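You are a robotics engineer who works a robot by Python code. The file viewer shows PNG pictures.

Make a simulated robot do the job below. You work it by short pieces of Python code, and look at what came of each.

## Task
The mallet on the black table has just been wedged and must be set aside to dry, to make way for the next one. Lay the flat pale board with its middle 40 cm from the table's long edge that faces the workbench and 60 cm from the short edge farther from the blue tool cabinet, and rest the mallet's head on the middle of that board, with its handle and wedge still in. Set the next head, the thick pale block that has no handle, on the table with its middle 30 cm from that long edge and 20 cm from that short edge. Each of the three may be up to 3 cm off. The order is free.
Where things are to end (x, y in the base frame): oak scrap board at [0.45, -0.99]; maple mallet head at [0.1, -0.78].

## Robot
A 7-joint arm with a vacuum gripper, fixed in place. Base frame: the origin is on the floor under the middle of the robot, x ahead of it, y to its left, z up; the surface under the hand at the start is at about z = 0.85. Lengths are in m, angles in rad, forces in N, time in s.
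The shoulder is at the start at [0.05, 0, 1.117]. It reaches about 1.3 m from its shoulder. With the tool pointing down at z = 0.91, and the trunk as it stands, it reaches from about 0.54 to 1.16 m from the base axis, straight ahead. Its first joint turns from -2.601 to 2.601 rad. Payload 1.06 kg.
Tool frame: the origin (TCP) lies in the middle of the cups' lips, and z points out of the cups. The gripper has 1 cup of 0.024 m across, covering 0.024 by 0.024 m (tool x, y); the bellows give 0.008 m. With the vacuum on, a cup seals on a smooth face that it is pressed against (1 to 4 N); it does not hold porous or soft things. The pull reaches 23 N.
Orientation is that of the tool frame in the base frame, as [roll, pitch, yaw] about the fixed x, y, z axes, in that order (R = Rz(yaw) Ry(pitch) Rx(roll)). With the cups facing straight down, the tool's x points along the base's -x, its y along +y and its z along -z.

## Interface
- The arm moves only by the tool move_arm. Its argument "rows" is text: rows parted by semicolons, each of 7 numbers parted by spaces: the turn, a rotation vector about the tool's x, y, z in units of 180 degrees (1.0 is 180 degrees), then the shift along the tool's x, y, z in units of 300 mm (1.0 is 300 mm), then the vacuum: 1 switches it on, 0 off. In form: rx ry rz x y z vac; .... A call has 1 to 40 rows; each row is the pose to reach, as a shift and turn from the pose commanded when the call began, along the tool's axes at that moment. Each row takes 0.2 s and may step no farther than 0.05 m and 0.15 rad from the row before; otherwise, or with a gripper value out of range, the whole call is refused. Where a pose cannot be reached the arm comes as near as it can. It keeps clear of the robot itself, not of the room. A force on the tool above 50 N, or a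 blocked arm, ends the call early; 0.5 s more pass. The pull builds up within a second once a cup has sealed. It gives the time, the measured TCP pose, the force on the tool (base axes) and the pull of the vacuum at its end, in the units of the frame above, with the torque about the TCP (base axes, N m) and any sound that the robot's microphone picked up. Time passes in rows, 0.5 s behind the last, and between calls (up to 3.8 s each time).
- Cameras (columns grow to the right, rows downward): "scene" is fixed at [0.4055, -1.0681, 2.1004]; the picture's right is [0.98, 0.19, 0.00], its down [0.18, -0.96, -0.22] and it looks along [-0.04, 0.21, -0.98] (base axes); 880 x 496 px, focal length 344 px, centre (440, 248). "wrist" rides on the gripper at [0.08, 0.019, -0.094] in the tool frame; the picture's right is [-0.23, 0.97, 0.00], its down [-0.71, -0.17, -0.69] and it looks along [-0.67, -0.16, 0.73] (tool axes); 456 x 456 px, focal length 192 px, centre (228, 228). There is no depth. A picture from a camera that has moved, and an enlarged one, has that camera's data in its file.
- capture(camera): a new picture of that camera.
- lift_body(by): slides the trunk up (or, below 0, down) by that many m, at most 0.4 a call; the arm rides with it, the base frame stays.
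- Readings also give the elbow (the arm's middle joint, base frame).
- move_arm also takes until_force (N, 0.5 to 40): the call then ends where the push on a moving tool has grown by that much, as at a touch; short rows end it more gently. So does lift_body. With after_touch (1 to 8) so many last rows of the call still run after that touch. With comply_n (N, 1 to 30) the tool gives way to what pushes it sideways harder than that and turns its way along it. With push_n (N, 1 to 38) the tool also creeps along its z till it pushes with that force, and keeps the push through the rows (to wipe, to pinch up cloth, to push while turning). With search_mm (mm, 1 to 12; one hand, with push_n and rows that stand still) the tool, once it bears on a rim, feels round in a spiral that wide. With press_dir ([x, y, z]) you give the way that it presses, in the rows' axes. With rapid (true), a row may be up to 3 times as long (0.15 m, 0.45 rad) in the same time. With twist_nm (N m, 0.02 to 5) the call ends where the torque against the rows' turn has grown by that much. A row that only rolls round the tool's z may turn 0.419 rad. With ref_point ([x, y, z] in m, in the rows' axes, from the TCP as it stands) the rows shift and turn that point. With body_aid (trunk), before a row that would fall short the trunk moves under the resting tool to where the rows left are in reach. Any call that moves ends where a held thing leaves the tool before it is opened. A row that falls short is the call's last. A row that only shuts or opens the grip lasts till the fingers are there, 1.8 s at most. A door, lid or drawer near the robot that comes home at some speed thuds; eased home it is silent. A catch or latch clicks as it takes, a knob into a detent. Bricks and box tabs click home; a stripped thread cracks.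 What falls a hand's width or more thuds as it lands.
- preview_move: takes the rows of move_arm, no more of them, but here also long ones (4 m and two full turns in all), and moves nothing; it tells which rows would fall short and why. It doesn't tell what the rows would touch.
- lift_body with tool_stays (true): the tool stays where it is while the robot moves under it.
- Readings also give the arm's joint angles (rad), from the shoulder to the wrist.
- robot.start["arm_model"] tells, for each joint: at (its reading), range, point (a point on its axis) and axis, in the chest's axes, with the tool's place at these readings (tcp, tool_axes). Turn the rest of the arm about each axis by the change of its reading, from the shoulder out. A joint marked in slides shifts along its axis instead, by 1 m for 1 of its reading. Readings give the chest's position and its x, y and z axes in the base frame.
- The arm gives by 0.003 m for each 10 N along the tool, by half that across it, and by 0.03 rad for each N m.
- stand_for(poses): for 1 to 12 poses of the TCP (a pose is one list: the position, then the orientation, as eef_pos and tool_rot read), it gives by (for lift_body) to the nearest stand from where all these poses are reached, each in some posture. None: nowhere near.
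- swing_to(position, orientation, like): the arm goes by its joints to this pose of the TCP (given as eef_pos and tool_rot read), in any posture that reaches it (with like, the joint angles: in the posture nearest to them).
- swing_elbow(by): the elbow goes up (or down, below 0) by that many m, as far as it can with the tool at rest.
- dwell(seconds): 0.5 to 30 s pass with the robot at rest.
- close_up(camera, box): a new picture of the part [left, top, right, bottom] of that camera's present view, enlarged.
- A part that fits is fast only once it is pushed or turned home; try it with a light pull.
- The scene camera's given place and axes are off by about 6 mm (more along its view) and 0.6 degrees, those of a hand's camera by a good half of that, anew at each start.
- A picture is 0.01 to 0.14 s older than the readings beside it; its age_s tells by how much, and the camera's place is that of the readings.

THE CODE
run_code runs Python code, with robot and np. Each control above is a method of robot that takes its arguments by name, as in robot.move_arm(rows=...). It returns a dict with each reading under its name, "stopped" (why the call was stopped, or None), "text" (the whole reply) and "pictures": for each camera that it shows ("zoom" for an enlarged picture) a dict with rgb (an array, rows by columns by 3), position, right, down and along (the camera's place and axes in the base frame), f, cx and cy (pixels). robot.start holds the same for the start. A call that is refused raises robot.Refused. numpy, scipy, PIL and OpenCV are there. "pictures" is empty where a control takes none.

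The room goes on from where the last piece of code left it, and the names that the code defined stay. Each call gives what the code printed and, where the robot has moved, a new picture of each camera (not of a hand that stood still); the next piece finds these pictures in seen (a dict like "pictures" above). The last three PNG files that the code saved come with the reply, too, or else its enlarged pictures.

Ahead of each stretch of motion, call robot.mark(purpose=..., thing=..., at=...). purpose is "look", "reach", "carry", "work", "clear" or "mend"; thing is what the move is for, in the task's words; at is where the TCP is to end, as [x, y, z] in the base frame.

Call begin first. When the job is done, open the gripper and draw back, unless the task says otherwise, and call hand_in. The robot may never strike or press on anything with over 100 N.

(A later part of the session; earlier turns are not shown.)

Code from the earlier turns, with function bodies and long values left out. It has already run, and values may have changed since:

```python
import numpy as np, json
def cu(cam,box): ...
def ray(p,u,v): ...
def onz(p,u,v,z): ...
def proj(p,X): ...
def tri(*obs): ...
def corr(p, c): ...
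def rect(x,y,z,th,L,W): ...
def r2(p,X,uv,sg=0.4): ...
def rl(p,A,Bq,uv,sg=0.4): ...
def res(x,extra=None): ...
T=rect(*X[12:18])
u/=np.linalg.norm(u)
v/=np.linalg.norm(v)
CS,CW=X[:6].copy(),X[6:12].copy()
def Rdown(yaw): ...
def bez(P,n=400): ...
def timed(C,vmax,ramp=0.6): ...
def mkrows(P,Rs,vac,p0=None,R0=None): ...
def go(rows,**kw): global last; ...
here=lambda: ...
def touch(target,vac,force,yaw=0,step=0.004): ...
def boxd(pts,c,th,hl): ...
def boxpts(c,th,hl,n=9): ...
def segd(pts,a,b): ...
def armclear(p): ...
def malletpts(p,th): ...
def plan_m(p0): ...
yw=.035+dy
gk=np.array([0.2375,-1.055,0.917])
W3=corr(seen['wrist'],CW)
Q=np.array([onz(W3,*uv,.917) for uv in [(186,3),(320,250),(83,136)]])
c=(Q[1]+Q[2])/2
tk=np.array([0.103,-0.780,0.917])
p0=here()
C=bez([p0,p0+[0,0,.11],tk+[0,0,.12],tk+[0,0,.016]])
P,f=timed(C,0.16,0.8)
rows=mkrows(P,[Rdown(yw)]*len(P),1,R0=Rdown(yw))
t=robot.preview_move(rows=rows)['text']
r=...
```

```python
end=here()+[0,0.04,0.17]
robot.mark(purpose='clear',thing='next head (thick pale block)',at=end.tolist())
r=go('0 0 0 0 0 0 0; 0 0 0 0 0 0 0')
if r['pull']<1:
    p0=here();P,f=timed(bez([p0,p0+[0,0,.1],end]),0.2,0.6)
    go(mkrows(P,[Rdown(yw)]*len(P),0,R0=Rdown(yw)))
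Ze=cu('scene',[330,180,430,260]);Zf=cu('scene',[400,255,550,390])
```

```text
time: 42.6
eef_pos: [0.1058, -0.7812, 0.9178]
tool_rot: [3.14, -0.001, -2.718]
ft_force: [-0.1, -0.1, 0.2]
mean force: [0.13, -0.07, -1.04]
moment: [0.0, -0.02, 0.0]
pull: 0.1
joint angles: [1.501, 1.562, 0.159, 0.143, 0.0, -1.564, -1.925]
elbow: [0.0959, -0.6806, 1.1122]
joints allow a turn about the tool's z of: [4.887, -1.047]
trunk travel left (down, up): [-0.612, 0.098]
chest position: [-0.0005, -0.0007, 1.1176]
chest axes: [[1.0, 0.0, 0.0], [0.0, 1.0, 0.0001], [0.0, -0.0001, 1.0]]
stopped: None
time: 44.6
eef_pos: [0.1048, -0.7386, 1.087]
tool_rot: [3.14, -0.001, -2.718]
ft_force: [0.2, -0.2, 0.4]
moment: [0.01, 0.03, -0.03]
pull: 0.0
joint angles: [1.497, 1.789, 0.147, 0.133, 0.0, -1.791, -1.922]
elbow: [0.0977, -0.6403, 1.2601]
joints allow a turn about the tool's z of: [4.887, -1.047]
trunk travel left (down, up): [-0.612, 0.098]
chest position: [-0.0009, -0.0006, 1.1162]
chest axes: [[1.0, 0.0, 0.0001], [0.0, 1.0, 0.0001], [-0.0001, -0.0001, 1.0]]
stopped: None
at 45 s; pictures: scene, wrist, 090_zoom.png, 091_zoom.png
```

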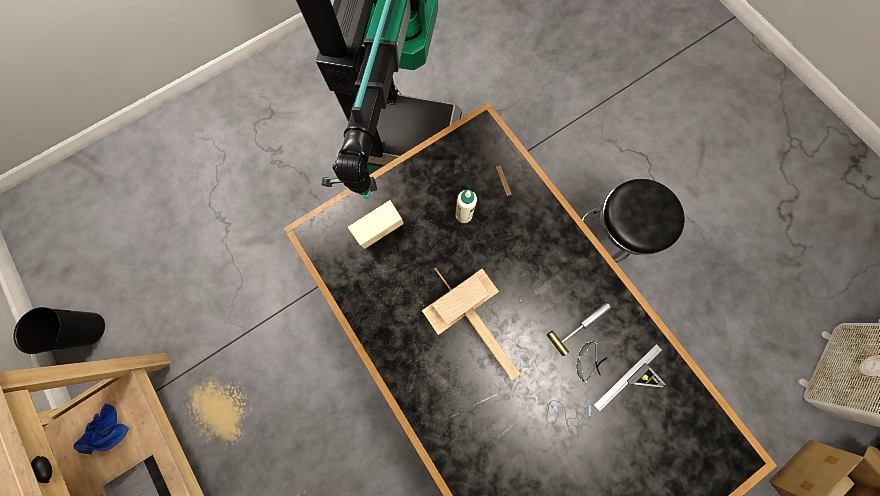

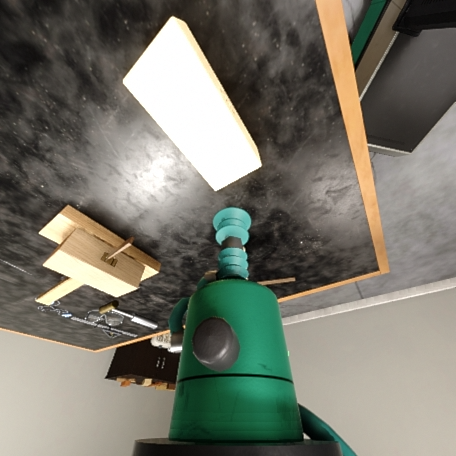

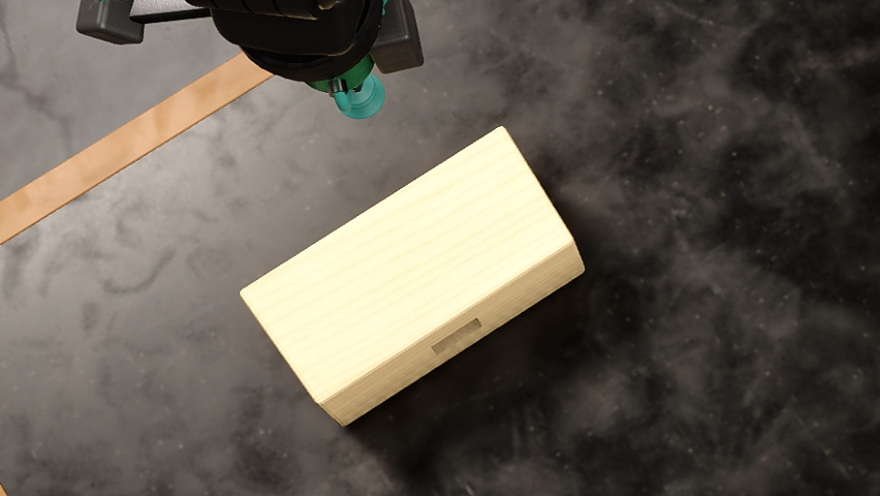

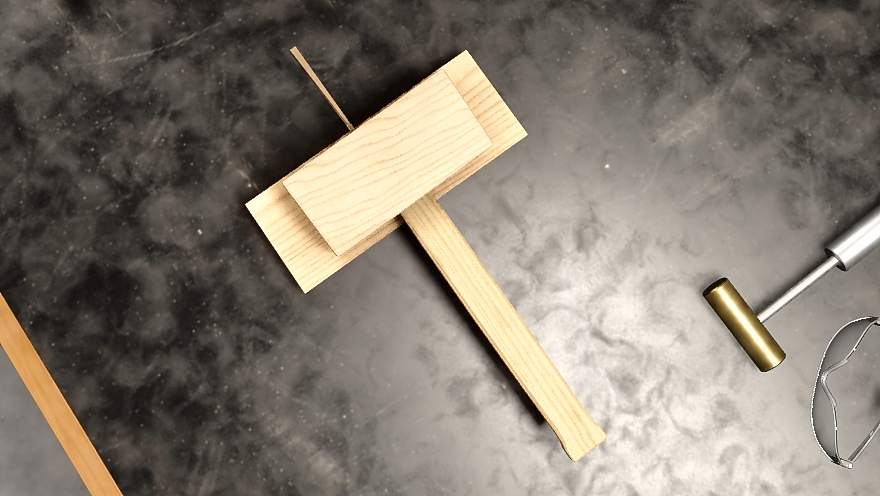

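```python
for n,p,uvs,z in [('next head',Ze,[(239,292),(502,125),(574,239),(318,405)],.917),('board',Zf,[(245,205),(466,50),(528,134),(305,293)],.880),('mallet head',Zf,[(282,181),(444,68),(493,145),(337,256)],.946)]:
    c=np.mean([onz(corr(p,CS),*uv,z) for uv in uvs],0);print(n,c,'from long edge %.3f, short edge %.3f'%((c-T[0])@u,(c-T[0])@v))
```

```text
next head [ 0.1038 -0.7774  0.917 ] from long edge 0.298, short edge 0.198
board [ 0.4539 -0.9902  0.88  ] from long edge 0.395, short edge 0.596
mallet head [ 0.4522 -0.9875  0.946 ] from long edge 0.396, short edge 0.592
at 45 s; pictures: none, as the robot has not moved
```

Request:
hand_in()

```text
Handed in.
```

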